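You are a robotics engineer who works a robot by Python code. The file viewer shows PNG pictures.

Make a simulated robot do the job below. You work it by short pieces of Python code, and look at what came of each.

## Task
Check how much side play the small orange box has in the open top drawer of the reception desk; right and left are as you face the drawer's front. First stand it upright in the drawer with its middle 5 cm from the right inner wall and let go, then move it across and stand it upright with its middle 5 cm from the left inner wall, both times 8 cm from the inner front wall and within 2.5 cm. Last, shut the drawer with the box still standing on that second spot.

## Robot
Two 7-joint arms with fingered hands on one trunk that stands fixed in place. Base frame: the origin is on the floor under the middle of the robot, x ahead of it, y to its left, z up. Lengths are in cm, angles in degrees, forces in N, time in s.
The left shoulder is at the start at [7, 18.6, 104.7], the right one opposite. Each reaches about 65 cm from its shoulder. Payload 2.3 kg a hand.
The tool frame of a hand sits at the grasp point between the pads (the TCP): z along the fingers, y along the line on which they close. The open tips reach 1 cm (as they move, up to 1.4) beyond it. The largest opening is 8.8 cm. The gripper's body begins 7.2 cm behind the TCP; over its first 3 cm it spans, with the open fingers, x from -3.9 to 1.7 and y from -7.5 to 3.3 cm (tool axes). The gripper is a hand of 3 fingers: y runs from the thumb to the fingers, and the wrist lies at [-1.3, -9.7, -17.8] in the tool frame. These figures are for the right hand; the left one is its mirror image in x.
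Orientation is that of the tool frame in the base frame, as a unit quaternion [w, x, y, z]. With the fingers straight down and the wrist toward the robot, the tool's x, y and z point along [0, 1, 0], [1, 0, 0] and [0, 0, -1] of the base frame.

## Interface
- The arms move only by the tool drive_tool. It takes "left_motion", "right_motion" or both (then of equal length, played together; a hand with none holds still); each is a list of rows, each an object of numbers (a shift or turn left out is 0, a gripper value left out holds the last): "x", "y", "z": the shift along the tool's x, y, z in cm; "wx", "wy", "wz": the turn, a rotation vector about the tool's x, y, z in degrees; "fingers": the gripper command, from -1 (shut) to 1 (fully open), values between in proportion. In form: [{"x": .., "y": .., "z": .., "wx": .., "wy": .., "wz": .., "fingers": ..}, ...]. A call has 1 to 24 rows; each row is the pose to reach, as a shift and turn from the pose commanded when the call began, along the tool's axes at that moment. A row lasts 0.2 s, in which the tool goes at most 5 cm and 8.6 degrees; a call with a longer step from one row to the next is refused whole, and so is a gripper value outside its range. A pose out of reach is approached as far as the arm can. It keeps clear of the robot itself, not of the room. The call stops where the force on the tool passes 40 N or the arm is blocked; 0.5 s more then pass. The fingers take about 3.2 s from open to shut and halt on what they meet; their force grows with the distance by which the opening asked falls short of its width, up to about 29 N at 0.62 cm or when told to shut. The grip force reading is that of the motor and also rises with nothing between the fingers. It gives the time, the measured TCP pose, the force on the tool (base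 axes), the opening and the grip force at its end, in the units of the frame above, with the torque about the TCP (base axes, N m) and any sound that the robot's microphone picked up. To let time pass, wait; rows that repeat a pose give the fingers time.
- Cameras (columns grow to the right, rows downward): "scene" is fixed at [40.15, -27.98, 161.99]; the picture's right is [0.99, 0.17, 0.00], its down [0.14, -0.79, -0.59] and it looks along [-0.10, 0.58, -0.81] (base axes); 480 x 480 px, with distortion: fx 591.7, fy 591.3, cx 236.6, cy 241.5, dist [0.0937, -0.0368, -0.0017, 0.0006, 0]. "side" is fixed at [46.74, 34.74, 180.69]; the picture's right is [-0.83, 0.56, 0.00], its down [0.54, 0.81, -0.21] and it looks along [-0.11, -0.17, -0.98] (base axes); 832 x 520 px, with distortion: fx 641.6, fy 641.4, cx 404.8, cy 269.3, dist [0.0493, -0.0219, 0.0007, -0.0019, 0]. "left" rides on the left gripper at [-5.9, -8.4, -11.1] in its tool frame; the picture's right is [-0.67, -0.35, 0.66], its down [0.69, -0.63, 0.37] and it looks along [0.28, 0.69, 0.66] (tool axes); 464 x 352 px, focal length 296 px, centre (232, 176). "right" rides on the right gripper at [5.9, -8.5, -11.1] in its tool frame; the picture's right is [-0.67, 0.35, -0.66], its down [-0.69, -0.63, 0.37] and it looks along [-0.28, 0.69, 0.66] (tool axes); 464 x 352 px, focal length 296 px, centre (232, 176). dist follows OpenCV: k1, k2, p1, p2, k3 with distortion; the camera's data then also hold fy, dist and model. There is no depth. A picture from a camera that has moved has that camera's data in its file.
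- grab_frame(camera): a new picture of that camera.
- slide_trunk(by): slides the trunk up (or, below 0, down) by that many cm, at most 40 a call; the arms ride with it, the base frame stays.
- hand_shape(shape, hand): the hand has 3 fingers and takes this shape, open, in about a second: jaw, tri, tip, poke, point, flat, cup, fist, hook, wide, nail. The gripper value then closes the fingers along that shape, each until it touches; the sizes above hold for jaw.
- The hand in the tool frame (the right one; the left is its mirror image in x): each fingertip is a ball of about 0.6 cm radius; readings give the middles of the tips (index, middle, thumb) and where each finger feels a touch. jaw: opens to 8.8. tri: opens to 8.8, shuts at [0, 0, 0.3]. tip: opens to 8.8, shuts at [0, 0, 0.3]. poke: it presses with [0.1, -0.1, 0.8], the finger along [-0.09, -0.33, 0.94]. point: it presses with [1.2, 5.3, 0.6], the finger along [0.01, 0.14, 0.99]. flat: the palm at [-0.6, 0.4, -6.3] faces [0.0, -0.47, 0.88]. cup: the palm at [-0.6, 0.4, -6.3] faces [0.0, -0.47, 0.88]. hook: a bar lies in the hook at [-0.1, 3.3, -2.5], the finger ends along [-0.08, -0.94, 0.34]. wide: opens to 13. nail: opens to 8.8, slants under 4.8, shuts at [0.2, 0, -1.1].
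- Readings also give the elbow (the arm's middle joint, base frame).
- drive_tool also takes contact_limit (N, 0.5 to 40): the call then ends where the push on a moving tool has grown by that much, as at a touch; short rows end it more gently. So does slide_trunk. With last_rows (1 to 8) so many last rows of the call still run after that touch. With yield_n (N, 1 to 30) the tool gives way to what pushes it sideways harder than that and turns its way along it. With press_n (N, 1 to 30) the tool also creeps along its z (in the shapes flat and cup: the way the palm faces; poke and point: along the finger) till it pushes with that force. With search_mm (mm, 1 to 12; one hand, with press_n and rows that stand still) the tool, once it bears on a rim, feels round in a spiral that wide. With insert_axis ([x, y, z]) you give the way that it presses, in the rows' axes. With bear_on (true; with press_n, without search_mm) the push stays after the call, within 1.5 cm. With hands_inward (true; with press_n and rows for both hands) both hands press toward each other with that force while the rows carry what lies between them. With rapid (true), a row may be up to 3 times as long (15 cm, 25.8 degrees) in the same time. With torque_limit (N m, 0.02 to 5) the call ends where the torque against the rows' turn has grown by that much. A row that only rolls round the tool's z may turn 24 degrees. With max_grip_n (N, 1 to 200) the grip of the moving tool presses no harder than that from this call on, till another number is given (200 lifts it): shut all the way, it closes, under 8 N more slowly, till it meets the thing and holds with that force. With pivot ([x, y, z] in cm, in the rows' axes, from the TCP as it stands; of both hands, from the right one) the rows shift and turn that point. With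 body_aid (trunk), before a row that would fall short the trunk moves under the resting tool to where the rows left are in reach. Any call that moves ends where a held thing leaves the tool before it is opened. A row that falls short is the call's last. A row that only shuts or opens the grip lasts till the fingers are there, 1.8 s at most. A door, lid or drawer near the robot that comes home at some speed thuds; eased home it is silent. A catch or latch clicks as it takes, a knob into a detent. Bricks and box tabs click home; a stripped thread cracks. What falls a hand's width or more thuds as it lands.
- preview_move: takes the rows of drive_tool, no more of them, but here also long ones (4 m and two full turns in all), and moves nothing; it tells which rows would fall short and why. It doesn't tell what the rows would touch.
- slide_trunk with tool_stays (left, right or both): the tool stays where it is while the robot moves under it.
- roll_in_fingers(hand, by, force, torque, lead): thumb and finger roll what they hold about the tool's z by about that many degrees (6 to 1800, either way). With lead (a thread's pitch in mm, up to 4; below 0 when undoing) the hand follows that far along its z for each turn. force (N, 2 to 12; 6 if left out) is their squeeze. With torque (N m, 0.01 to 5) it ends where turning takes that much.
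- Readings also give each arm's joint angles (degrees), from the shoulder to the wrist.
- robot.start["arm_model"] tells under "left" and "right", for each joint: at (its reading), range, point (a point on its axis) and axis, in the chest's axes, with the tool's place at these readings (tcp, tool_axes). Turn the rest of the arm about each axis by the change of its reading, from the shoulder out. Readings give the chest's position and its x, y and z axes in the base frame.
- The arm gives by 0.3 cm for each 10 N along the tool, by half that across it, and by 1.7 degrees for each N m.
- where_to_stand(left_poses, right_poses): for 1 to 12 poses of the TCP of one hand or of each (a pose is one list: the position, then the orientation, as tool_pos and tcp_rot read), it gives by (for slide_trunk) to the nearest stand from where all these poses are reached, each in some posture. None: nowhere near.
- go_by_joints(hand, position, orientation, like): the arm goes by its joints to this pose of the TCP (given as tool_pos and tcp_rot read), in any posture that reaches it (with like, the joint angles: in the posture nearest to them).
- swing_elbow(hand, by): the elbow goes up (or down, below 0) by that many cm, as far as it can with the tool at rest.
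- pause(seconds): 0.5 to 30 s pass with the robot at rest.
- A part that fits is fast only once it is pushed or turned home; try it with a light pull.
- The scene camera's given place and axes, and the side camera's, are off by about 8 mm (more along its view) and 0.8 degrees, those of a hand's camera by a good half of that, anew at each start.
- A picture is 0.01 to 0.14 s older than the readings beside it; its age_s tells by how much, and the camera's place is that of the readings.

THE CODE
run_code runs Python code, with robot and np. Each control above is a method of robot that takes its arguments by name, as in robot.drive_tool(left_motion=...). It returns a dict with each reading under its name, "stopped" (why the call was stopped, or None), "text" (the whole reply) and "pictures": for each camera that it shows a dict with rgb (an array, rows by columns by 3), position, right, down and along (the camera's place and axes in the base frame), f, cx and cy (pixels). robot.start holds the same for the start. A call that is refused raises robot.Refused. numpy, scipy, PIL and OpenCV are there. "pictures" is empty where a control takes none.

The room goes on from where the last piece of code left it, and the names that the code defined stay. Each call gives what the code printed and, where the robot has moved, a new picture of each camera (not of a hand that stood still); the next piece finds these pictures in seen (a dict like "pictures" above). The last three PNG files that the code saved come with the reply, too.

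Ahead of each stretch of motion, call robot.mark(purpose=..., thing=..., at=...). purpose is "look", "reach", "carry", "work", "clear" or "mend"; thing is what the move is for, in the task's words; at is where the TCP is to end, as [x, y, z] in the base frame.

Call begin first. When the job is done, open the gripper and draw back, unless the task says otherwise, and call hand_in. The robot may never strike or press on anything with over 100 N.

Request:
begin()

```text
The code runs in /workdir/runs/start0.
clock: 0.0
left_tool_pos: [30.51, 33.81, 105.16]
left_tcp_rot: [0.0, 0.707, 0.707, 0.001]
left_wrist_force: [0.4, 0.9, -0.6]
left_wrist_torque: [-0.01, 0.03, -0.01]
left_finger_gap: 8.75
left_finger_force: 0.1
left_shape: jaw
left_fingertips: [[-0.48, 4.95, 0.24], [0.88, 4.98, 0.32], [-0.08, -5.02, 0.15]]
left_joint angles: [160.0, -15.8, -73.7, 113.9, -117.3, 72.6, 90.7]
left_elbow: [15.31, 14.3, 125.58]
right_tool_pos: [35.53, 0.91, 95.05]
right_tcp_rot: [0.0, 0.707, 0.707, -0.001]
right_wrist_force: [-0.3, 0.5, -0.1]
right_wrist_torque: [0.01, -0.01, 0.0]
right_finger_gap: 8.74
right_finger_force: 0.1
right_shape: jaw
right_fingertips: [[0.53, 4.89, 0.3], [-0.91, 5.03, 0.31], [0.02, -4.98, 0.1]]
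right_joint angles: [146.4, 4.7, 60.9, 116.5, 96.8, 57.5, -75.2]
right_elbow: [20.88, -18.24, 123.22]
trunk travel left (down, up): [-60.5, 23.5]
chest position: [0.43, 0.13, 104.73]
chest axes: [[1.0, 0.0, -0.0034], [0.0, 1.0, -0.0015], [0.0034, 0.0015, 1.0]]
at 0 s; pictures: scene, right, left, side
```

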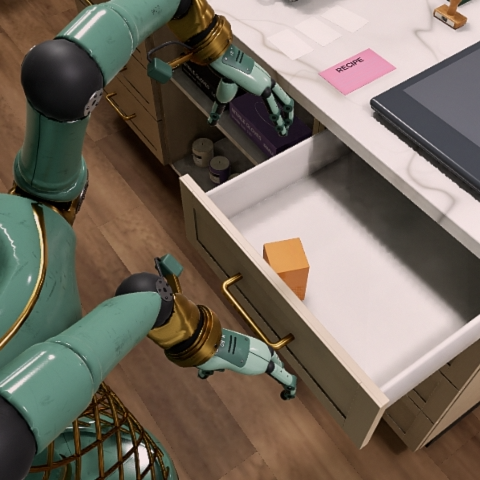

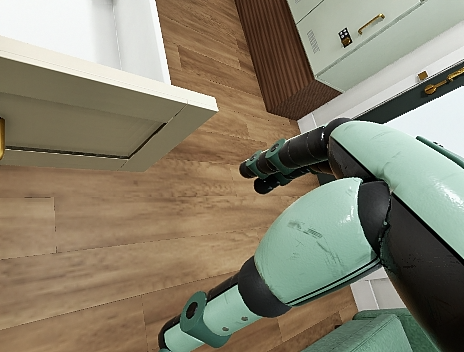

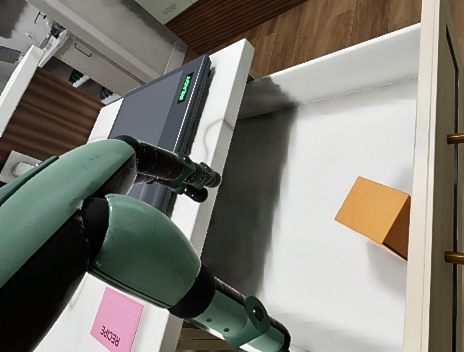

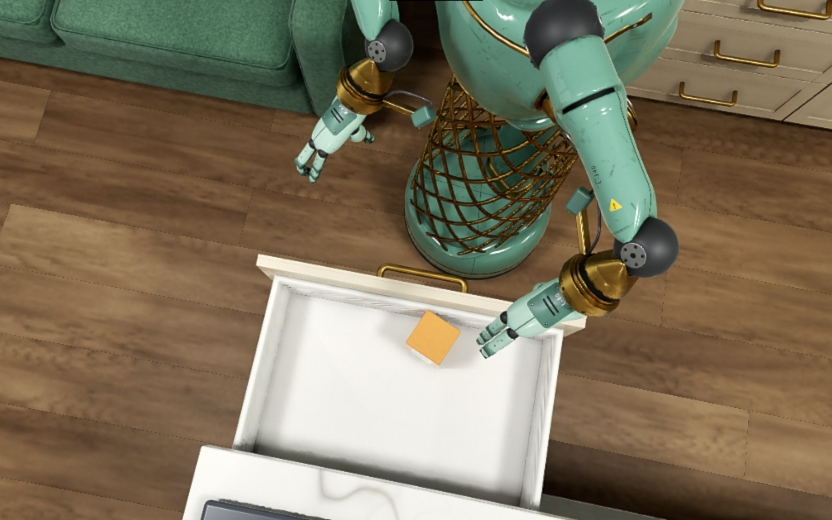

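```python
import numpy as np, cv2, json
from PIL import Image
S=robot.start
print(S.keys())
for k,p in S['pictures'].items():
    print(k,{a:(b if a!='rgb' else b.shape) for a,b in p.items()})
    Image.fromarray(p['rgb']).save(f's_{k}.png')
print(S['arm_model'])
def crop(p,box,sc,name):
    im=Image.fromarray(p['rgb']).crop(box); im=im.resize((im.width*sc,im.height*sc),Image.BICUBIC); im.save(name)
P0=S['pictures']
crop(P0['side'],(190,230,610,520),3,'a.png')
crop(P0['scene'],(160,100,480,470),3,'b.png')
crop(P0['left'],(164,0,464,352),3,'c.png')
```

```text
dict_keys(['stopped', 'text', 'clock', 'left_tool_pos', 'left_tcp_rot', 'left_wrist_force', 'left_wrist_torque', 'left_finger_gap', 'left_finger_force', 'left_shape', 'left_fingertips', 'left_joint angles', 'left_elbow', 'right_tool_pos', 'right_tcp_rot', 'right_wrist_force', 'right_wrist_torque', 'right_finger_gap', 'right_finger_force', 'right_shape', 'right_fingertips', 'right_joint angles', 'right_elbow', 'trunk travel left (down, up)', 'chest position', 'chest axes', 'pictures', 'arm_model'])
scene {'position': array([ 40.15, -27.98, 161.99]), 'right': array([0.9852, 0.1713, 0.    ]), 'down': array([ 0.138 , -0.7939, -0.5921]), 'along': array([-0.1014,  0.5834, -0.8058]), 'f': 591.7, 'cx': 236.6, 'cy': 241.5, 'fy': 591.3, 'dist': array([ 0.0937, -0.0368, -0.0017,  0.0006,  0.    ]), 'model': 'radial', 'age_s': 0.093, 'rgb': (480, 480, 3)}
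right {'position': array([ 27.09,   6.86, 106.17]), 'right': array([ 0.3497, -0.6692,  0.6557]), 'down': array([-0.6299, -0.6861, -0.3642]), 'along': array([ 0.6935, -0.2856, -0.6615]), 'f': 296.0, 'cx': 232.0, 'cy': 176.0, 'age_s': 0.037, 'rgb': (352, 464, 3)}
left {'position': array([ 21.95,  27.84, 116.28]), 'right': array([-0.3503, -0.6696, -0.6549]), 'down': array([-0.6301,  0.6859, -0.3641]), 'along': array([ 0.693 ,  0.285 , -0.6622]), 'f': 296.0, 'cx': 232.0, 'cy': 176.0, 'age_s': 0.038, 'rgb': (352, 464, 3)}
side {'position': array([ 46.74,  34.74, 180.69]), 'right': array([-0.8317,  0.5552,  0.    ]), 'down': array([ 0.5432,  0.8138, -0.2065]), 'along': array([-0.1146, -0.1717, -0.9784]), 'f': 641.6, 'cx': 404.8, 'cy': 269.3, 'fy': 641.4, 'dist': array([ 0.0493, -0.0219,  0.0007, -0.0019,  0.    ]), 'model': 'radial', 'age_s': 0.095, 'rgb': (520, 832, 3)}
{'left': {'at': [160.01, -15.83, -73.67, 113.92, -117.34, 72.64, 90.7], 'range': [[-66.0, 170.0], [-23.0, 147.0], [-147.0, 147.0], [2.0, 144.0], [-164.0, 164.0], [-115.0, 115.0], [-172.0, 172.0]], 'point': [[6.64, 13.07, 0.01], [6.64, 18.44, 0.02], [8.87, 16.56, 6.23], [14.9, 14.3, 21.08], [17.21, 21.03, 21.59], [19.95, 34.75, 18.32], [23.29, 34.76, 13.95]], 'axis': [[0.0, -1.0, -0.0015], [-0.941, -0.0005, 0.3385], [-0.3257, 0.2741, -0.9049], [-0.877, 0.27, 0.3975], [-0.1909, -0.9549, 0.2275], [-0.7945, 0.0142, -0.6071], [-0.6072, -0.0018, 0.7946]], 'slides': [False, False, False, False, False, False, False], 'tcp': [29.76, 33.52, 0.6], 'tool_axes': [[0.0005, 1.0, 0.0027], [1.0, -0.0005, 0.0067], [0.0067, 0.0027, -1.0]]}, 'right': {'at': [146.44, 4.68, 60.86, 116.51, 96.81, 57.5, -75.17], 'range': [[-66.0, 170.0], [-23.0, 147.0], [-147.0, 147.0], [2.0, 144.0], [-164.0, 164.0], [-115.0, 115.0], [-172.0, 172.0]],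 'point': [[6.64, -13.37, -0.02], [6.64, -18.75, -0.03], [10.4, -19.31, 5.68], [20.21, -18.64, 18.53], [22.84, -12.39, 16.27], [25.06, -0.67, 8.28], [28.39, -0.66, 3.91]], 'axis': [[0.0, -1.0, -0.0015], [0.8352, 0.0008, -0.55], [0.5481, -0.0828, 0.8323], [-0.7076, 0.4845, 0.5143], [0.1544, 0.8163, -0.5567], [-0.7686, -0.2549, -0.5868], [0.6066, 0.0014, -0.795]], 'slides': [False, False, False, False, False, False, False], 'tcp': [34.85, 0.63, -9.44], 'tool_axes': [[0.0001, 1.0, 0.0018], [1.0, -0.0001, 0.0059], [0.0059, 0.0018, -1.0]]}}
at 0 s; pictures: a.png, b.png, c.png
```

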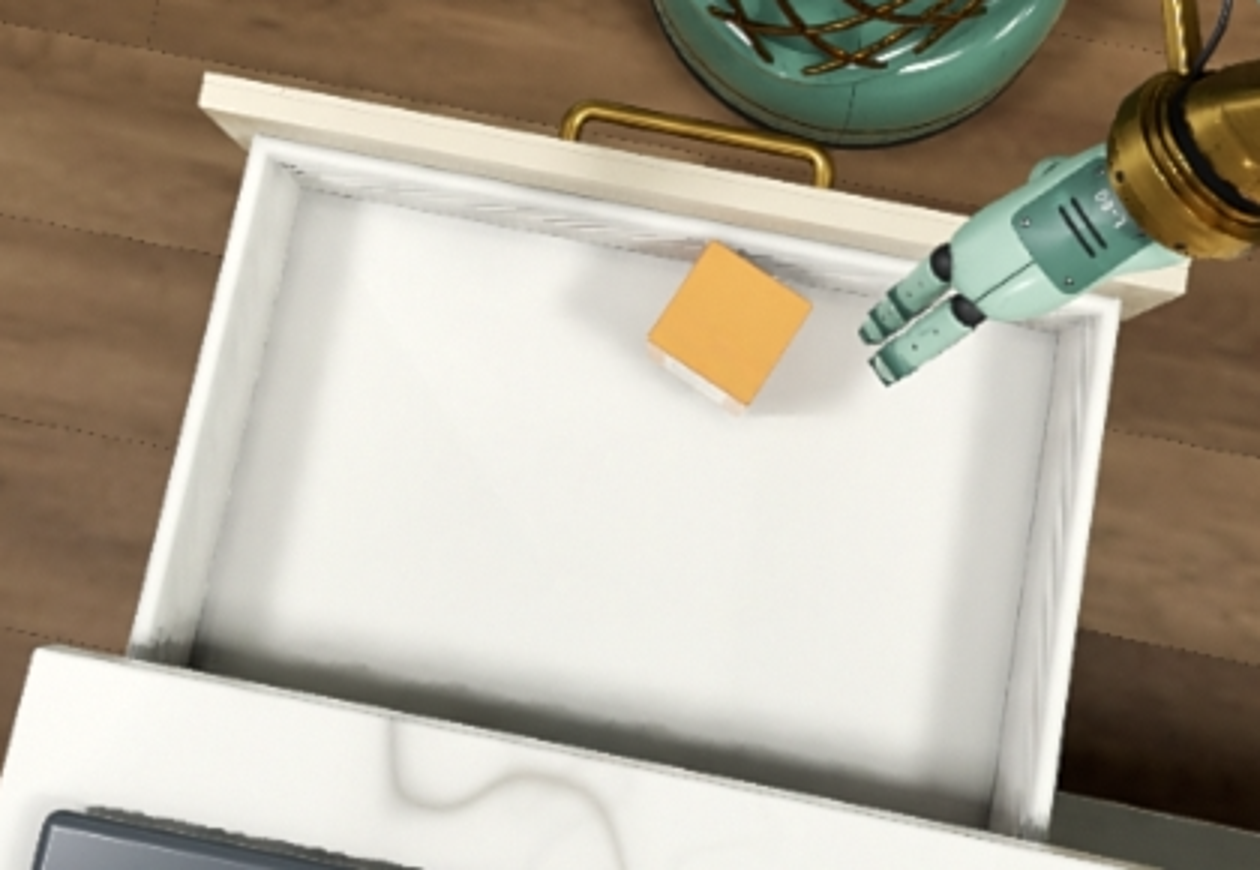

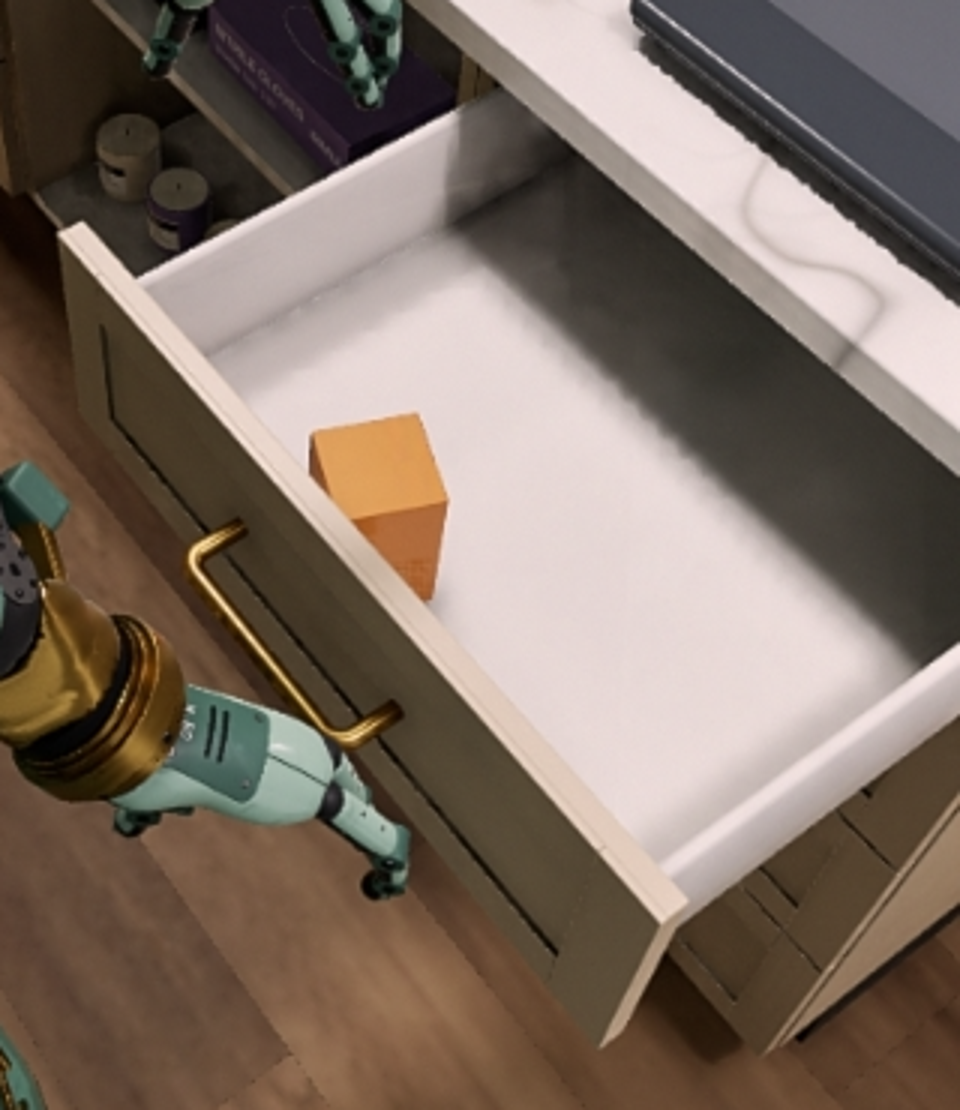

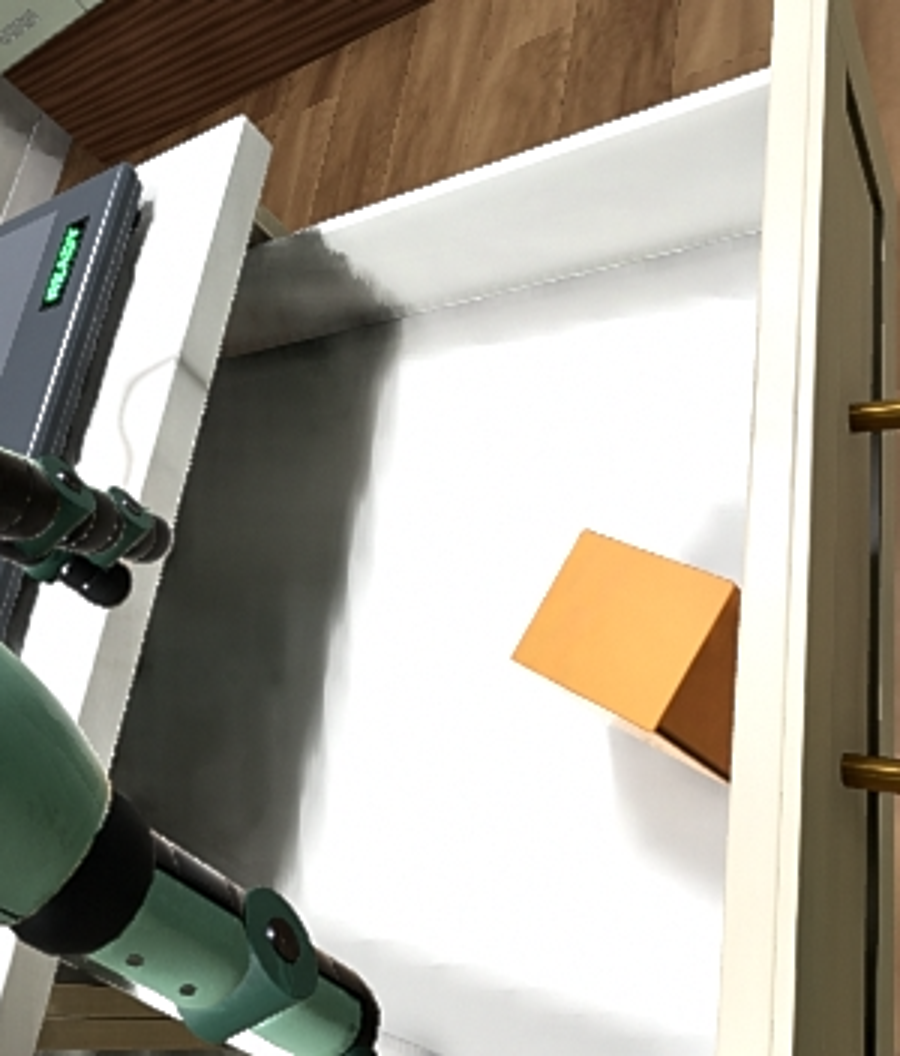

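```python
def ray(p,uv):
    K=np.array([[p['f'],0,p['cx']],[0,p.get('fy',p['f']),p['cy']],[0,0,1.]])
    d=p.get('dist',np.zeros(5))
    n=cv2.undistortPoints(np.array([[uv]],float),K,np.array(d,float))[0,0]
    v=n[0]*p['right']+n[1]*p['down']+p['along']
    return np.array(p['position'],float),v/np.linalg.norm(v)
def proj(p,X):
    X=np.atleast_2d(X)-p['position']
    c=np.stack([X@p['right'],X@p['down'],X@p['along']],1)
    K=np.array([[p['f'],0,p['cx']],[0,p.get('fy',p['f']),p['cy']],[0,0,1.]])
    return cv2.projectPoints(c,np.zeros(3),np.zeros(3),K,np.array(p.get('dist',np.zeros(5)),float))[0][:,0]
def tri(obs):
    A=np.zeros((3,3));b=np.zeros(3)
    for p,uv in obs:
        o,v=ray(p,uv);M=np.eye(3)-np.outer(v,v);A+=M;b+=M@o
    X=np.linalg.solve(A,b)
    return X,[np.round(proj(p,X)[0]-uv,1) for p,uv in obs]
def onz(p,uv,z):
    o,v=ray(p,uv);return o+v*(z-o[2])/v[2]
sd=lambda x,y:(P0['side'],np.array([190+x/3-1/3,230+y/3-1/3]))
sc=lambda x,y:(P0['scene'],np.array([160+x/3-1/3,100+y/3-1/3]))
lf=lambda x,y:(P0['left'],np.array([164+x/3-1/3,y/3-1/3]))
rt=lambda x,y:(P0['right'],np.array([x,y],float))
np.set_printoptions(precision=2,suppress=True)
F={
'boxA(front,right)':[sd(713,240),sc(350,517),lf(736,583)],
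'boxB(back,right)':[sd(649,339),sc(447,500),lf(586,530)],
'boxC(back,left)':[sd(749,405),sc(416,413),lf(512,657)],
'boxD(front,left)':[sd(812,306),sc(312,432),lf(656,731)],
'front R outer':[sd(205,72),sc(667,925),rt(218.5,110)],
'front R inner':[sd(199,105),sc(686,902),rt(215,97)],
'front L outer':[sd(1188,259),sc(60,233)],
'front L inner':[sd(1186,291),sc(84,222)],
'counter corner':[sd(35,648),lf(245,116)],
'handle R':[sd(579,111),sc(348,740)],
'handle L':[sd(820,155),sc(196,555)],
}
for k,o in F.items(): print(k,*tri(o))
crop(P0['side'],(245,240,345,330),10,'a.png')
crop(P0['side'],(510,290,610,380),10,'b.png')
crop(P0['right'],(0,0,250,200),5,'c.png')
```

```text
boxA(front,right) [36.51 25.1  81.78] [array([-2.2,  4.9]), array([-5.7, -0.6]), array([ 0.9, -4.1])]
boxB(back,right) [41.93 27.39 81.58] [array([-1.7,  3.8]), array([-3.4, -1. ]), array([ 2.3, -2.5])]
boxC(back,left) [39.59 32.98 81.76] [array([-2. ,  3.8]), array([-3.3, -1.6]), array([ 2.8, -2.3])]
boxD(front,left) [33.99 30.67 81.63] [array([-1.5,  3.8]), array([-3.4, -1.2]), array([ 2.6, -3.1])]
front R outer [53.34  3.64 86.43] [array([-4.6,  0.6]), array([-4.2, -2.2]), array([-1.3,  0.4])]
front R inner [54.31  4.87 86.45] [array([-4. , -0.2]), array([-2.6, -2.3]), array([-1.9,  0.6])]
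front L outer [17.99 38.84 86.28] [array([-3.5,  2.2]), array([-3.3, -1.2])]
front L inner [19.06 40.05 86.15] [array([-3.9,  2.5]), array([-3.6, -1.4])]
counter corner [72.83 24.1  88.93] [array([1.5, 2.4]), array([ 1.3, -2. ])]
handle R [38.24 14.2  77.67] [array([-4.3,  2.3]), array([-4.9, -1.5])]
handle L [28.61 23.64 78.22] [array([-3.3,  2. ]), array([-3.5, -1.1])]
at 0 s; pictures: a.png, b.png, c.png
```

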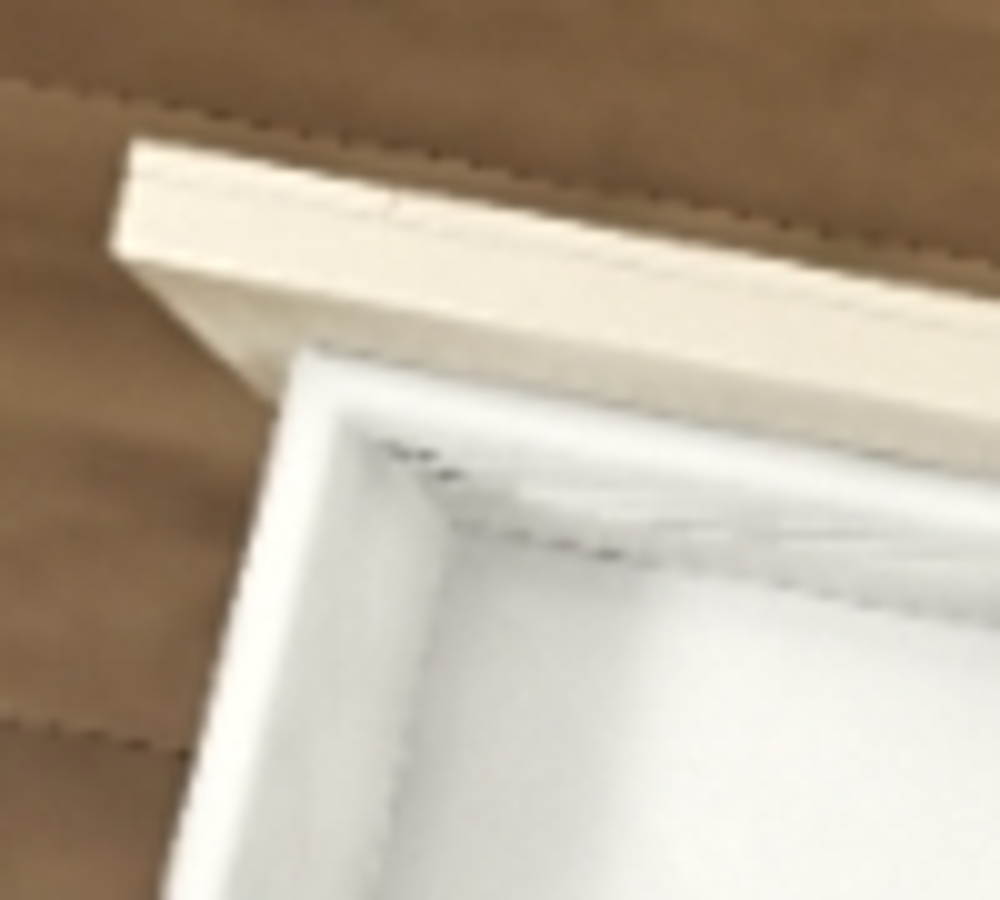

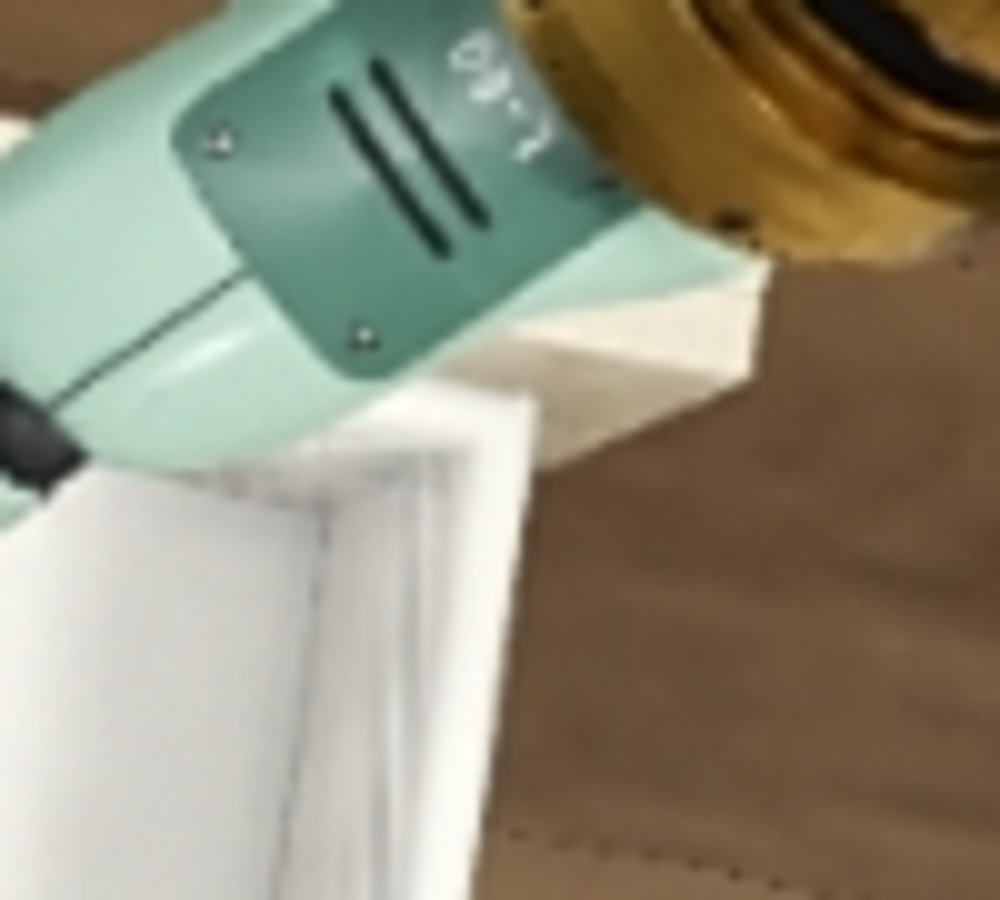

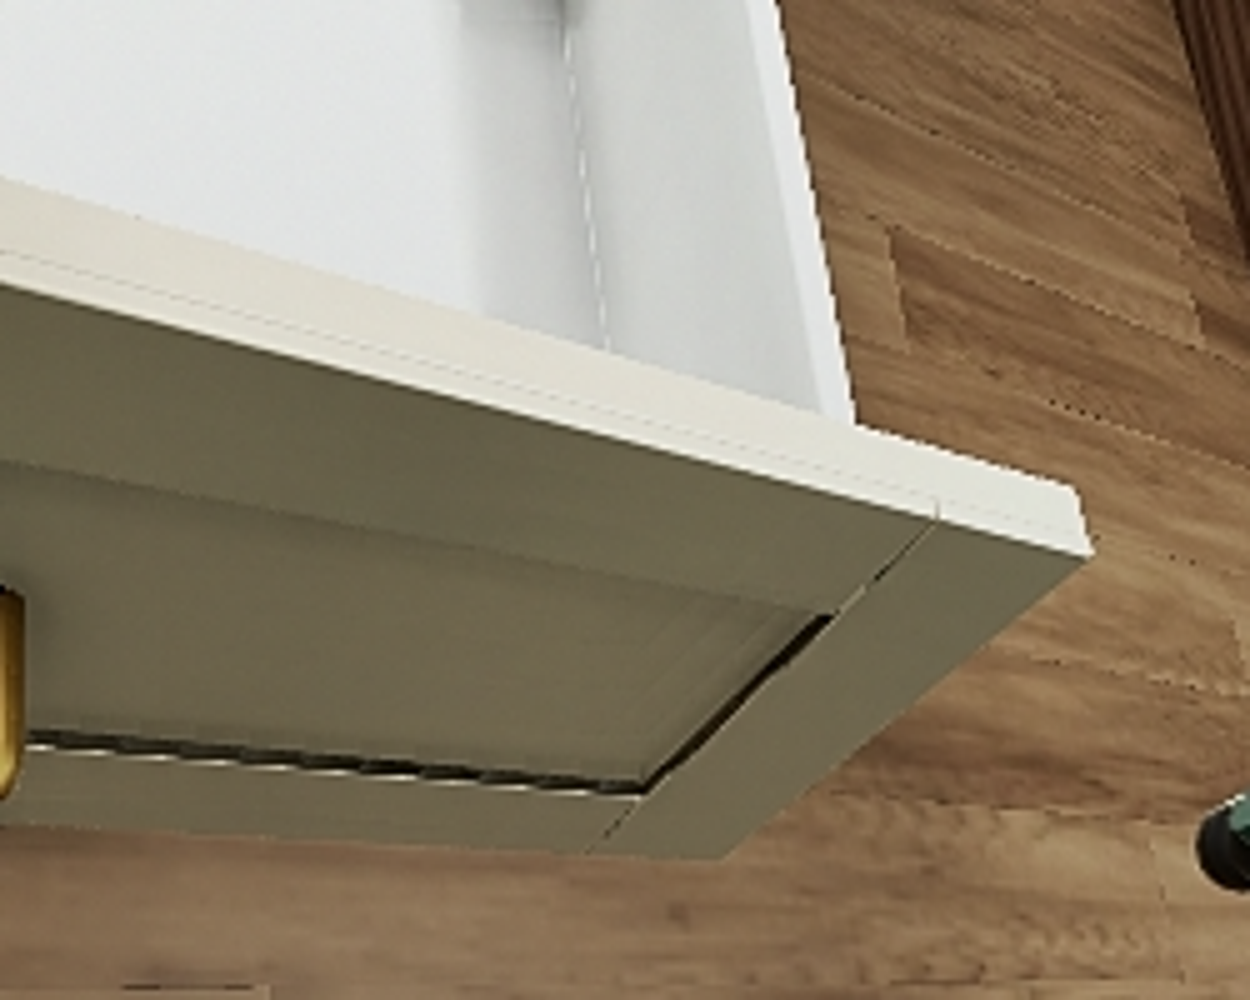

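```python
from scipy.spatial.transform import Rotation as Rot
from PIL import ImageDraw
def Rq(q): return Rot.from_quat([q[1],q[2],q[3],q[0]]).as_matrix()
def qR(R):
    q=Rot.from_matrix(R).as_quat(); return [q[3],q[0],q[1],q[2]]
def tips(r,h): return np.array(r[h+'_tool_pos'])+np.array(r[h+'_fingertips'])@Rq(r[h+'_tcp_rot']).T
def cropm(p,box,sc_,pts=None):
    im=Image.fromarray(p['rgb']).crop(box); im=im.resize((im.width*sc_,im.height*sc_),Image.BICUBIC)
    if pts is not None:
        d=ImageDraw.Draw(im)
        for u,v in proj(p,pts):
            x=(u-box[0]+.5)*sc_;y=(v-box[1]+.5)*sc_
            d.ellipse([x-3,y-3,x+3,y+3],fill='red')
    return im
TL,TR=tips(S,'left'),tips(S,'right')
ims=[cropm(P0['side'],(285,105,385,205),6,TR),cropm(P0['side'],(460,270,560,370),6,TL),cropm(P0['scene'],(195,320,305,420),6,TR),cropm(P0['scene'],(200,50,300,150),6,TL)]
o=Image.new('RGB',(1260,1200))
for i,im in enumerate(ims): o.paste(im,((i%2)*660,(i//2)*600))
o.save('a.png')
crop(P0['scene'],(250,225,330,310),12,'b.png')
crop(P0['side'],(395,300,475,380),12,'c.png')
```

```text
at 0 s; pictures: a.png, b.png, c.png
```

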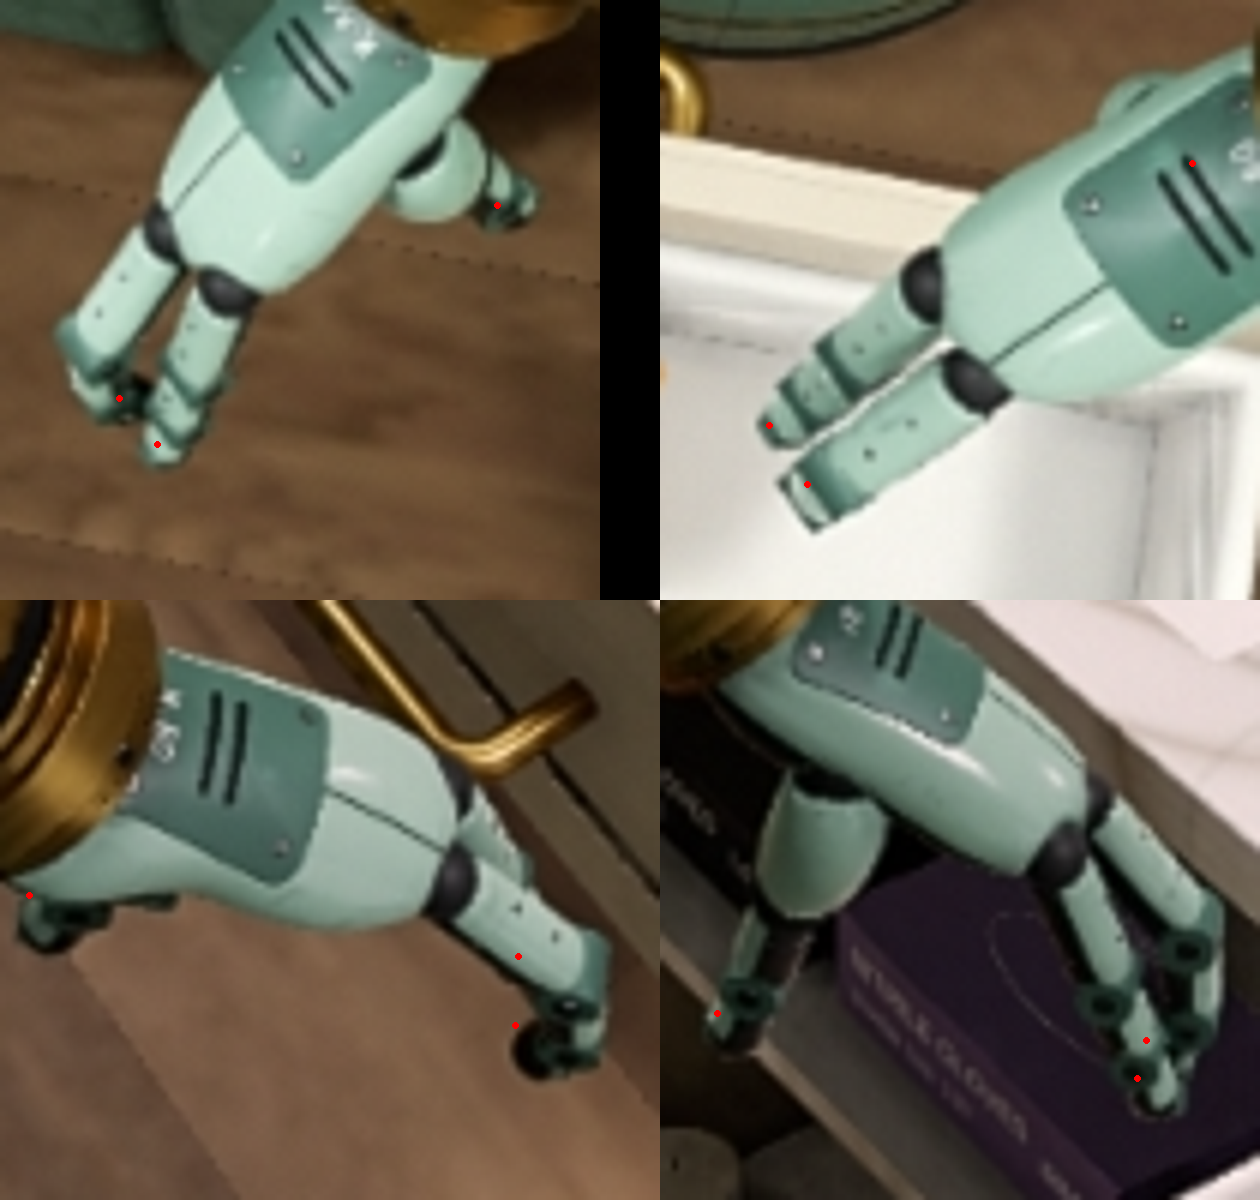

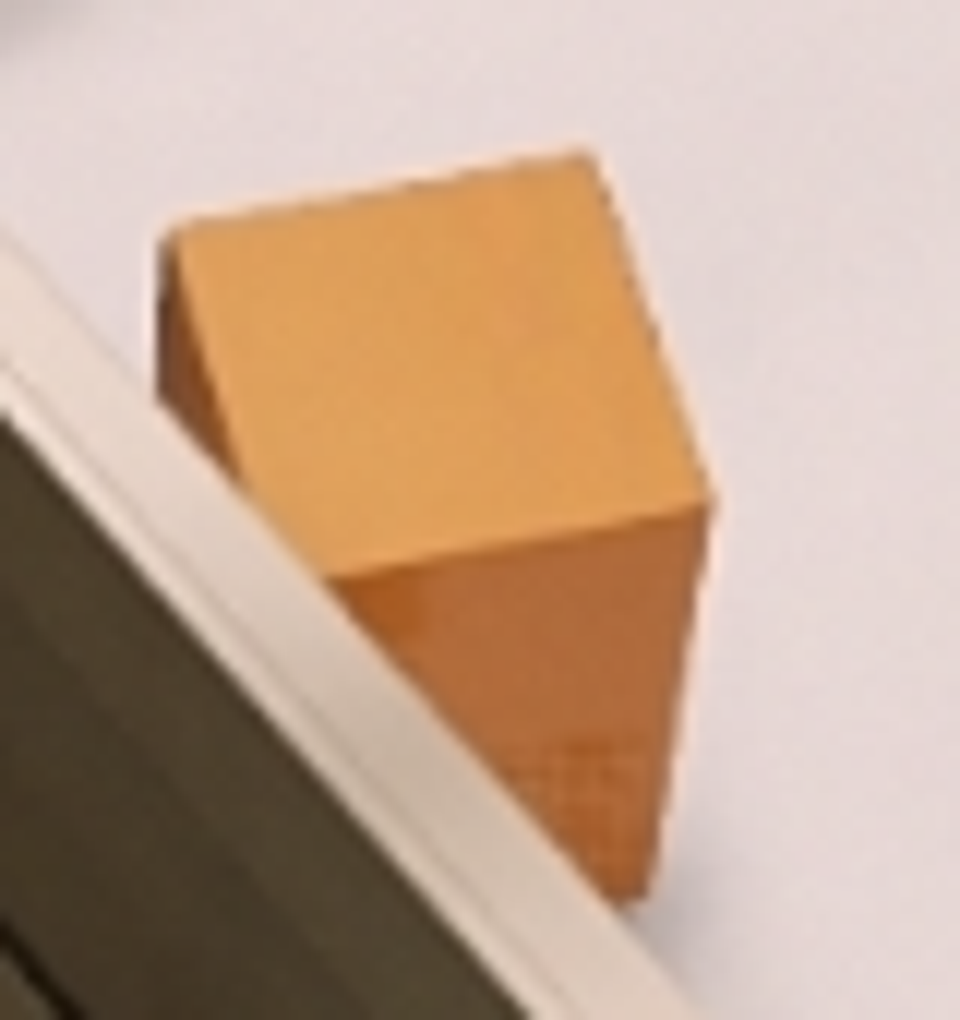

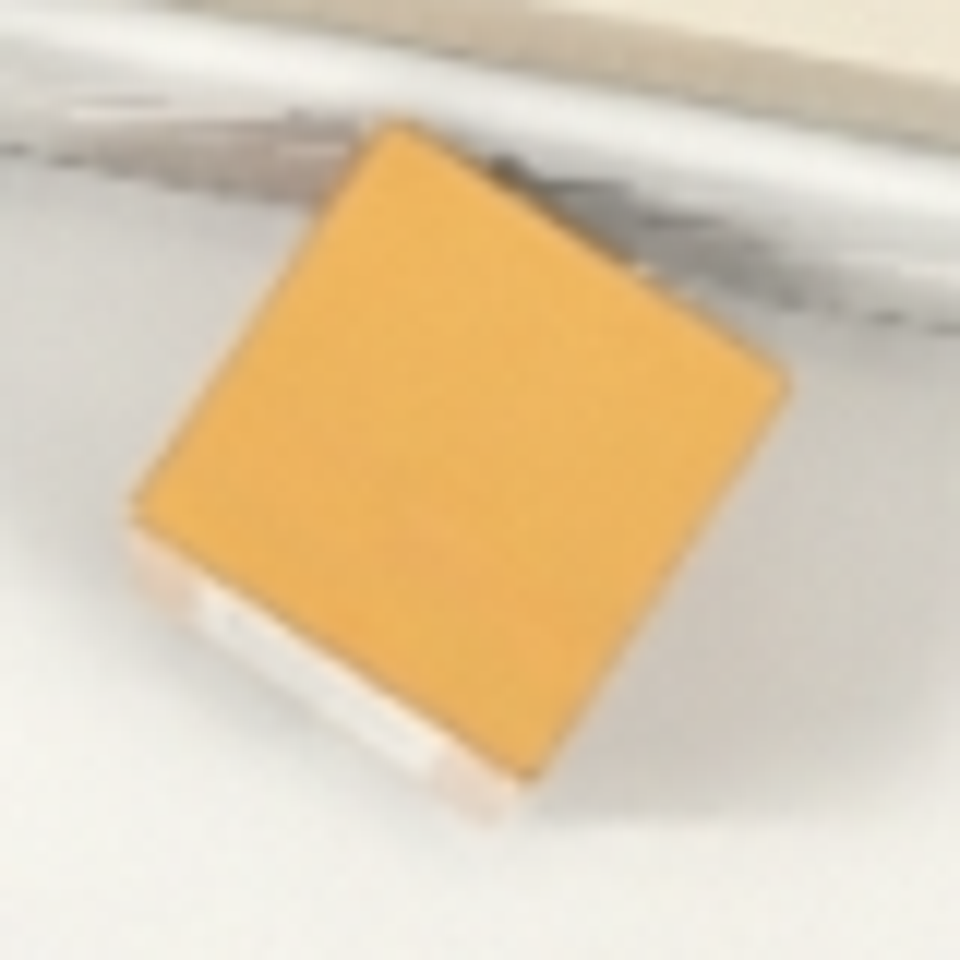

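```python
from scipy.optimize import least_squares
def adj(p,d):
    # d: cam-frame shift(3) and rotvec deg(3)
    B=np.stack([p['right'],p['down'],p['along']],1)
    q=dict(p);q['position']=np.array(p['position'])+B@d[:3]
    B2=B@Rot.from_rotvec(np.radians(d[3:])).as_matrix()
    q['right'],q['down'],q['along']=B2.T
    return q
G0=dict(ox=37.5,oy=23.5,yaw=45,w=21,zf=72,zw=82,t=1.2,W=25,zt=86.3,zb=69,tp=1.9,bx=38,by=29,byaw=23,ba=3,bb=3,zB=81.7,hv=-6,hu=6.7,hz=78,cv=26,cu=-25,cz=89,czb=87)
names=list(G0); cams=['scene','side','left','right']
def D(g,u,v,z):
    a=np.radians(g['yaw']);V=np.array([np.cos(a),np.sin(a),0]);U=np.array([-np.sin(a),np.cos(a),0])
    return np.array([g['ox'],g['oy'],z])+u*U+v*V
def Bx(g,i,j,z,pre='b'):
    a=np.radians(g[pre+'yaw']);V=np.array([np.cos(a),np.sin(a),0]);U=np.array([-np.sin(a),np.cos(a),0])
    return np.array([g[pre+'x'],g[pre+'y'],z])+i*g['ba']*V+j*g['bb']*U
def px(x0,y0,s): return lambda x,y: np.array([x0+x/s-.5,y0+y/s-.5])
sd3=px(190,230,3);sc3=px(160,100,3);lf3=px(164,0,3);rt5=px(0,0,5);sdA=px(245,240,10);sdB=px(510,290,10);scB=px(250,225,12);sdC=px(395,300,12)
OBS=[]
def pt(cam,uv,f,pic=None,w=1): OBS.append(('p',cam,pic or P0[cam],np.array(uv),f,w))
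def ln(cam,uv,f,pic=None,w=1): OBS.append(('l',cam,pic or P0[cam],np.array(uv),f,w))
bt=lambda i,j:(lambda g:Bx(g,i,j,g['zB'])); bb_=lambda i,j:(lambda g:Bx(g,i,j,g['zf']))
pt('side',sdC(390,110),bt(-1,-1));pt('side',sdC(128,515),bt(1,-1));pt('side',sdC(532,788),bt(1,1));pt('side',sdC(795,380),bt(-1,1))
pt('side',sdC(497,835),bb_(1,1),w=.5)
pt('scene',scB(713,500),bt(1,-1));pt('scene',scB(590,148),bt(1,1));pt('scene',scB(168,226),bt(-1,1));pt('scene',scB(648,900),bb_(1,-1))
pt('left',lf3(736,583),bt(-1,-1));pt('left',lf3(586,530),bt(1,-1));pt('left',lf3(512,657),bt(1,1));pt('left',lf3(656,731),bt(-1,1))
po=lambda s:(lambda g:D(g,s*g['W'],-g['t']-g['tp'],g['zt'])); pi_=lambda s:(lambda g:D(g,s*g['W'],-g['t'],g['zt']))
pb=lambda s:(lambda g:D(g,s*g['W'],-g['t']-g['tp'],g['zb']))
pt('side',sdA(133,138),po(-1));pt('side',sdA(110,252),pi_(-1));pt('side',sdB(768,258),po(1),w=.5);pt('side',sdB(755,378),pi_(1))
pt('scene',sc3(667,925),po(-1));pt('scene',sc3(688,903),pi_(-1));pt('scene',sc3(59,233),po(1));pt('scene',sc3(84,222),pi_(1))
pt('scene',sc3(600,1049),pb(-1));pt('scene',sc3(80,412),pb(1),w=.5)
pt('right',rt5(1094,557),po(-1));pt('right',rt5(1074,486),pi_(-1));pt('right',rt5(724,858),pb(-1))
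pt('side',sdA(302,345),lambda g:D(g,-g['w']-g['t'],-g['t'],g['zw']));pt('side',sdB(537,400),lambda g:D(g,g['w']+g['t'],-g['t'],g['zw']))
pt('side',sdA(345,420),lambda g:D(g,-g['w'],0,g['zw']),w=.5);pt('side',sdB(465,452),lambda g:D(g,g['w'],0,g['zw']),w=.5)
pt('side',sdA(455,520),lambda g:D(g,-g['w'],0,g['zf']));pt('side',sdB(328,510),lambda g:D(g,g['w'],0,g['zf']))
fl=lambda s:(lambda g:(D(g,s*g['w'],0,g['zf']),D(g,s*g['w'],25,g['zf'])))
wo=lambda s:(lambda g:(D(g,s*(g['w']+g['t']),0,g['zw']),D(g,s*(g['w']+g['t']),25,g['zw'])))
ln('side',sd3(200,640),fl(-1));ln('side',sd3(997,780),fl(1));ln('side',sd3(132,645),wo(-1));ln('side',sd3(1052,820),wo(1))
ln('scene',sc3(215,353),fl(1));ln('scene',sc3(440,231),fl(1));ln('scene',sc3(140,277),wo(1));ln('scene',sc3(455,110),wo(1))
ln('left',lf3(750,233),fl(-1));ln('left',lf3(410,315),fl(-1));ln('left',lf3(765,70),wo(-1));ln('left',lf3(325,222),wo(-1))
ln('right',rt5(566,40),fl(-1));ln('right',rt5(607,340),fl(-1));ln('right',rt5(778,5),wo(-1));ln('right',rt5(856,420),wo(-1))
pt('side',sd3(35,648),lambda g:D(g,g['cu'],g['cv'],g['cz']));pt('left',lf3(245,116),lambda g:D(g,g['cu'],g['cv'],g['cz']));pt('left',lf3(272,148),lambda g:D(g,g['cu'],g['cv'],g['czb']))
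ce=lambda z:(lambda g:(D(g,-20,g['cv'],g[z]),D(g,20,g['cv'],g[z])))
ln('side',sd3(1040,843),ce('cz'));ln('scene',sc3(955,472),ce('czb'));ln('scene',sc3(500,86),ce('czb'));ln('left',lf3(115,770),ce('czb'))
for cam,uv,s in [('side',sd3(579,111),-1),('scene',sc3(348,740),-1),('side',sd3(820,155),1),('scene',sc3(196,555),1)]:
    pt(cam,uv,(lambda s:lambda g:D(g,s*g['hu'],g['hv'],g['hz']))(s),w=.5)
pt('side',px(285,105,6)(128,398),lambda g:TR[1],w=.7);pt('side',px(285,105,6)(497,207),lambda g:TR[2],w=.7)
pt('scene',px(195,320,6)(541,450),lambda g:TR[1],w=.7);pt('scene',px(195,320,6)(50,327),lambda g:TR[2],w=.7)
pt('scene',px(200,50,6)(1157-660,495),lambda g:TL[0],w=.7);pt('scene',px(200,50,6)(733-660,432),lambda g:TL[2],w=.7)
def solve():
    names=list(G0);n=len(names)
    def res(x,show=False):
        g=dict(zip(names,x[:n]));C={c:x[n+6*i:n+6*i+6] for i,c in enumerate(cams)}
        r=[]
        for k,cam,pic,uv,f,w in OBS:
            p=adj(pic,C[cam])
            if k=='p': e=list(proj(p,f(g))[0]-uv)
            else:
                a,b=f(g);o,v=ray(p,uv);nn=np.cross(a-o,b-o);e=[v@nn/np.linalg.norm(nn)*p['f']]
            if show and np.abs(e).max()>1.2: print(cam,k,uv,np.round(e,1))
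            r+=[w*z/.6 for z in e]
        for c in cams:
            s=1 if c in('scene','side') else .55
            r+=list(C[c]/(s*np.array([.5,.5,.8,.5,.5,.5])))
        return np.array(r)
    s=least_squares(res,np.r_[[G0[k] for k in names],np.zeros(24)])
    res(s.x,True)
    sig=np.sqrt(np.diag(np.linalg.pinv(s.jac.T@s.jac)))
    g=dict(zip(names,s.x[:n]));C={c:s.x[n+6*i:n+6*i+6] for i,c in enumerate(cams)}
    print({k:(round(g[k],2),round(sig[i],2)) for i,k in enumerate(names)}.__repr__().replace('np.float64',''));print(C,s.cost)
    return g,C
g,C=solve()
def toD(X):
    a=np.radians(g['yaw']);V=np.array([np.cos(a),np.sin(a),0]);U=np.array([-np.sin(a),np.cos(a),0])
    X=np.asarray(X);d=X-np.array([g['ox'],g['oy'],0]);return np.stack([d@U,d@V,X[...,2]],-1)
print(toD([g['bx'],g['by'],0]),D(g,-g['w']+5,8,g['zf']),D(g,g['w']-5,8,g['zf']))
```

```text
scene p [381.83 407.83] [-1.5 -0.2]
scene p [388.83 400.5 ] [ 1.3 -0.3]
scene p [275.5  346.17] [-2.1 -0.9]
side p [462.83 281.17] [1.1 1.4]
{'ox': ((37.36), (0.09)), 'oy': ((23.45), (0.11)), 'yaw': ((45.03), (0.14)), 'w': ((21.84), (0.11)), 'zf': ((72.17), (0.3)), 'zw': ((81.81), (0.25)), 't': ((1.07), (0.06)), 'W': ((24.9), (0.1)), 'zt': ((86.43), (0.17)), 'zb': ((69.12), (0.31)), 'tp': ((1.73), (0.05)), 'bx': ((37.87), (0.09)), 'by': ((28.69), (0.12)), 'byaw': ((22.1), (0.36)), 'ba': ((3.06), (0.03)), 'bb': ((3.05), (0.03)), 'zB': ((82.56), (0.21)), 'hv': ((-6.01), (0.12)), 'hu': ((6.8), (0.1)), 'hz': ((78.17), (0.32)), 'cv': ((25.2), (0.14)), 'cu': ((-25.13), (0.16)), 'cz': ((89.75), (0.27)), 'czb': ((87.0), (0.24))}
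{'scene': array([ 0.1 , -0.47,  0.25,  0.  , -0.42,  0.26]), 'side': array([-0.15,  0.17, -0.21, -0.01, -0.05,  0.44]), 'left': array([-0.03, -0.46, -0.66,  0.54,  0.12,  0.01]), 'right': array([-0.23, -0.  ,  0.  ,  0.08, -0.22, -0.17])} 35.54541429066739
[3.35 4.07 0.  ] [54.93 17.21 72.17] [31.1  41.01 72.17]
at 0 s; pictures: none, as the robot has not moved
```

```python
def Rdown(yaw,tilt=0,roll=0):
    R0=np.array([[0,1,0],[1,0,0],[0,0,-1.]]).T
    return Rot.from_euler('z',yaw,degrees=True).as_matrix()@R0@Rot.from_euler('x',tilt,degrees=True).as_matrix()@Rot.from_euler('y',roll,degrees=True).as_matrix()
cmd={'left':(np.array(S['left_tool_pos']),Rq(S['left_tcp_rot'])),'right':(np.array(S['right_tool_pos']),Rq(S['right_tcp_rot']))}
def row(h,p,R,f=None):
    p0,R0=cmd[h];d=R0.T@(np.array(p)-p0);w=np.degrees(Rot.from_matrix(R0.T@R).as_rotvec())
    r=dict(zip(['x','y','z','wx','wy','wz'],map(float,np.r_[d,w])))
    if f is not None:r['fingers']=float(f)
    return r
B0=np.array([g['bx'],g['by'],80.]);up=np.array([0,0,1.])
SR=D(g,-g['w']+5,8,80);SL=D(g,g['w']-5,8,80)
for y0 in (112,-68):
    W=[(B0+12*up,Rdown(y0)),(B0,Rdown(y0)),(D(g,1,8,82.5),Rdown(y0)),(SR+2.5*up,Rdown(45)),(SR,Rdown(45)),(SR+2.5*up,Rdown(45)),(SL+2.5*up,Rdown(45)),(SL,Rdown(45)),(SL+12*up,Rdown(45))]
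    r=robot.preview_move(left_motion=[row('left',*w) for w in W]);print(y0,r['text'])
    print(robot.where_to_stand(left_poses=[list(map(float,np.r_[p,qR(R)])) for p,R in W])['text'])
print(r.keys())
```

```text
112 left hand would fall short: row 1, 2, 3, 4, 5, 6, 7, 8, 9 (row 1: the arm would meet the other arm; short by 12.2 cm and 86.0 degrees; another posture of the arm reaches the last pose; with body_aid the robot looks for a place from which the rows are in reach)
left fingertips at the last pose, as now bent (base frame): [[34.8, 44.0, 91.7], [33.9, 45.1, 91.6], [27.4, 37.4, 91.8]]
by: 0.0
-68 every row is in reach
left fingertips at the last pose, as now bent (base frame): [[34.8, 44.0, 91.7], [33.9, 45.1, 91.6], [27.4, 37.4, 91.8]]
by: 0.0
dict_keys(['stopped', 'text', 'every row is in reach', 'left fingertips at the last pose, as now bent (base frame)', 'pictures'])
at 0 s; pictures: scene, side
```

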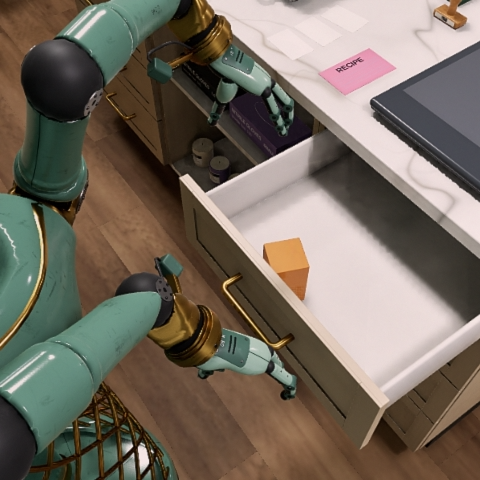

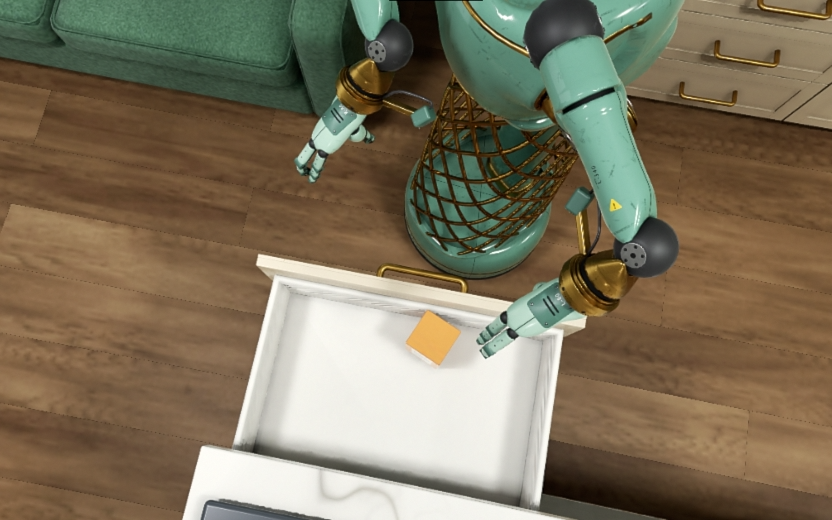

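```python
def ease(t,a=.3):
    # trapezoid speed profile
    t=np.clip(t,0,1);k=1/(1-a)
    return k*t*t/(2*a) if t<a else (1-k*(1-t)**2/(2*a) if t>1-a else k*(t-a/2))
def ss(t,a=0,b=1):
    t=np.clip((t-a)/(b-a),0,1);return t*t*(3-2*t)
def bez(P,t):
    P=[np.array(p,float) for p in P]
    while len(P)>1:P=[a+(b-a)*t for a,b in zip(P[:-1],P[1:])]
    return P[0]
def steps(h,W):
    L=[cmd[h]]+[w[:2] for w in W]
    return max(np.linalg.norm(b[0]-a[0]) for a,b in zip(L[:-1],L[1:])),max(np.degrees(Rot.from_matrix(a[1].T@b[1]).magnitude()) for a,b in zip(L[:-1],L[1:]))
def show(r,h='left'):
    print('\n'.join(l for l in r['text'].split('\n') if not l.startswith('right_' if h=='left' else 'left_') and not l.startswith('chest axes')));print('stopped:',r['stopped'])
def go(W,h='left',quiet=False,**k):
    global last
    r=robot.drive_tool(**{h+'_motion':[row(h,*w) for w in W]},**k);last=r
    cmd[h]=(np.array(W[-1][0]),W[-1][1]) if not r['stopped'] else (np.array(r[h+'_tool_pos']),Rq(r[h+'_tcp_rot']))
    if not quiet or r['stopped']:show(r,h)
    return r
p0=cmd['left'][0];pre=B0+8.5*up
N=13
W=[(bez([p0,pre+7*up,pre],ease(i/N)),Rdown(-68*ease(i/N))) for i in range(1,N+1)]
print(steps('left',W))
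robot.mark(purpose='reach',thing='small orange box',at=list(map(float,B0)))
r=go(W)
```

```text
(np.float64(2.4187741773123674), np.float64(7.472527472527483))
clock: 3.6
left_tool_pos: [37.63, 28.62, 88.41]
left_tcp_rot: [0.003, 0.981, 0.192, -0.002]
left_wrist_force: [-0.3, -0.1, 0.3]
left_wrist_torque: [0.01, 0.05, -0.03]
left_finger_gap: 8.75
left_finger_force: 0.0
left_shape: jaw
left_fingertips: [[-0.48, 4.95, 0.24], [0.88, 4.98, 0.32], [-0.08, -5.02, 0.15]]
left_joint angles: [132.5, 9.5, -41.6, 91.7, -117.7, 76.1, 39.5]
left_elbow: [24.48, 23.99, 118.49]
left joints allow a turn about the tool's z of: [150.0, -90.0]
trunk travel left (down, up): [-60.5, 23.5]
chest position: [0.49, 0.29, 104.75]
stopped: None
at 4 s; pictures: scene, left, side
```

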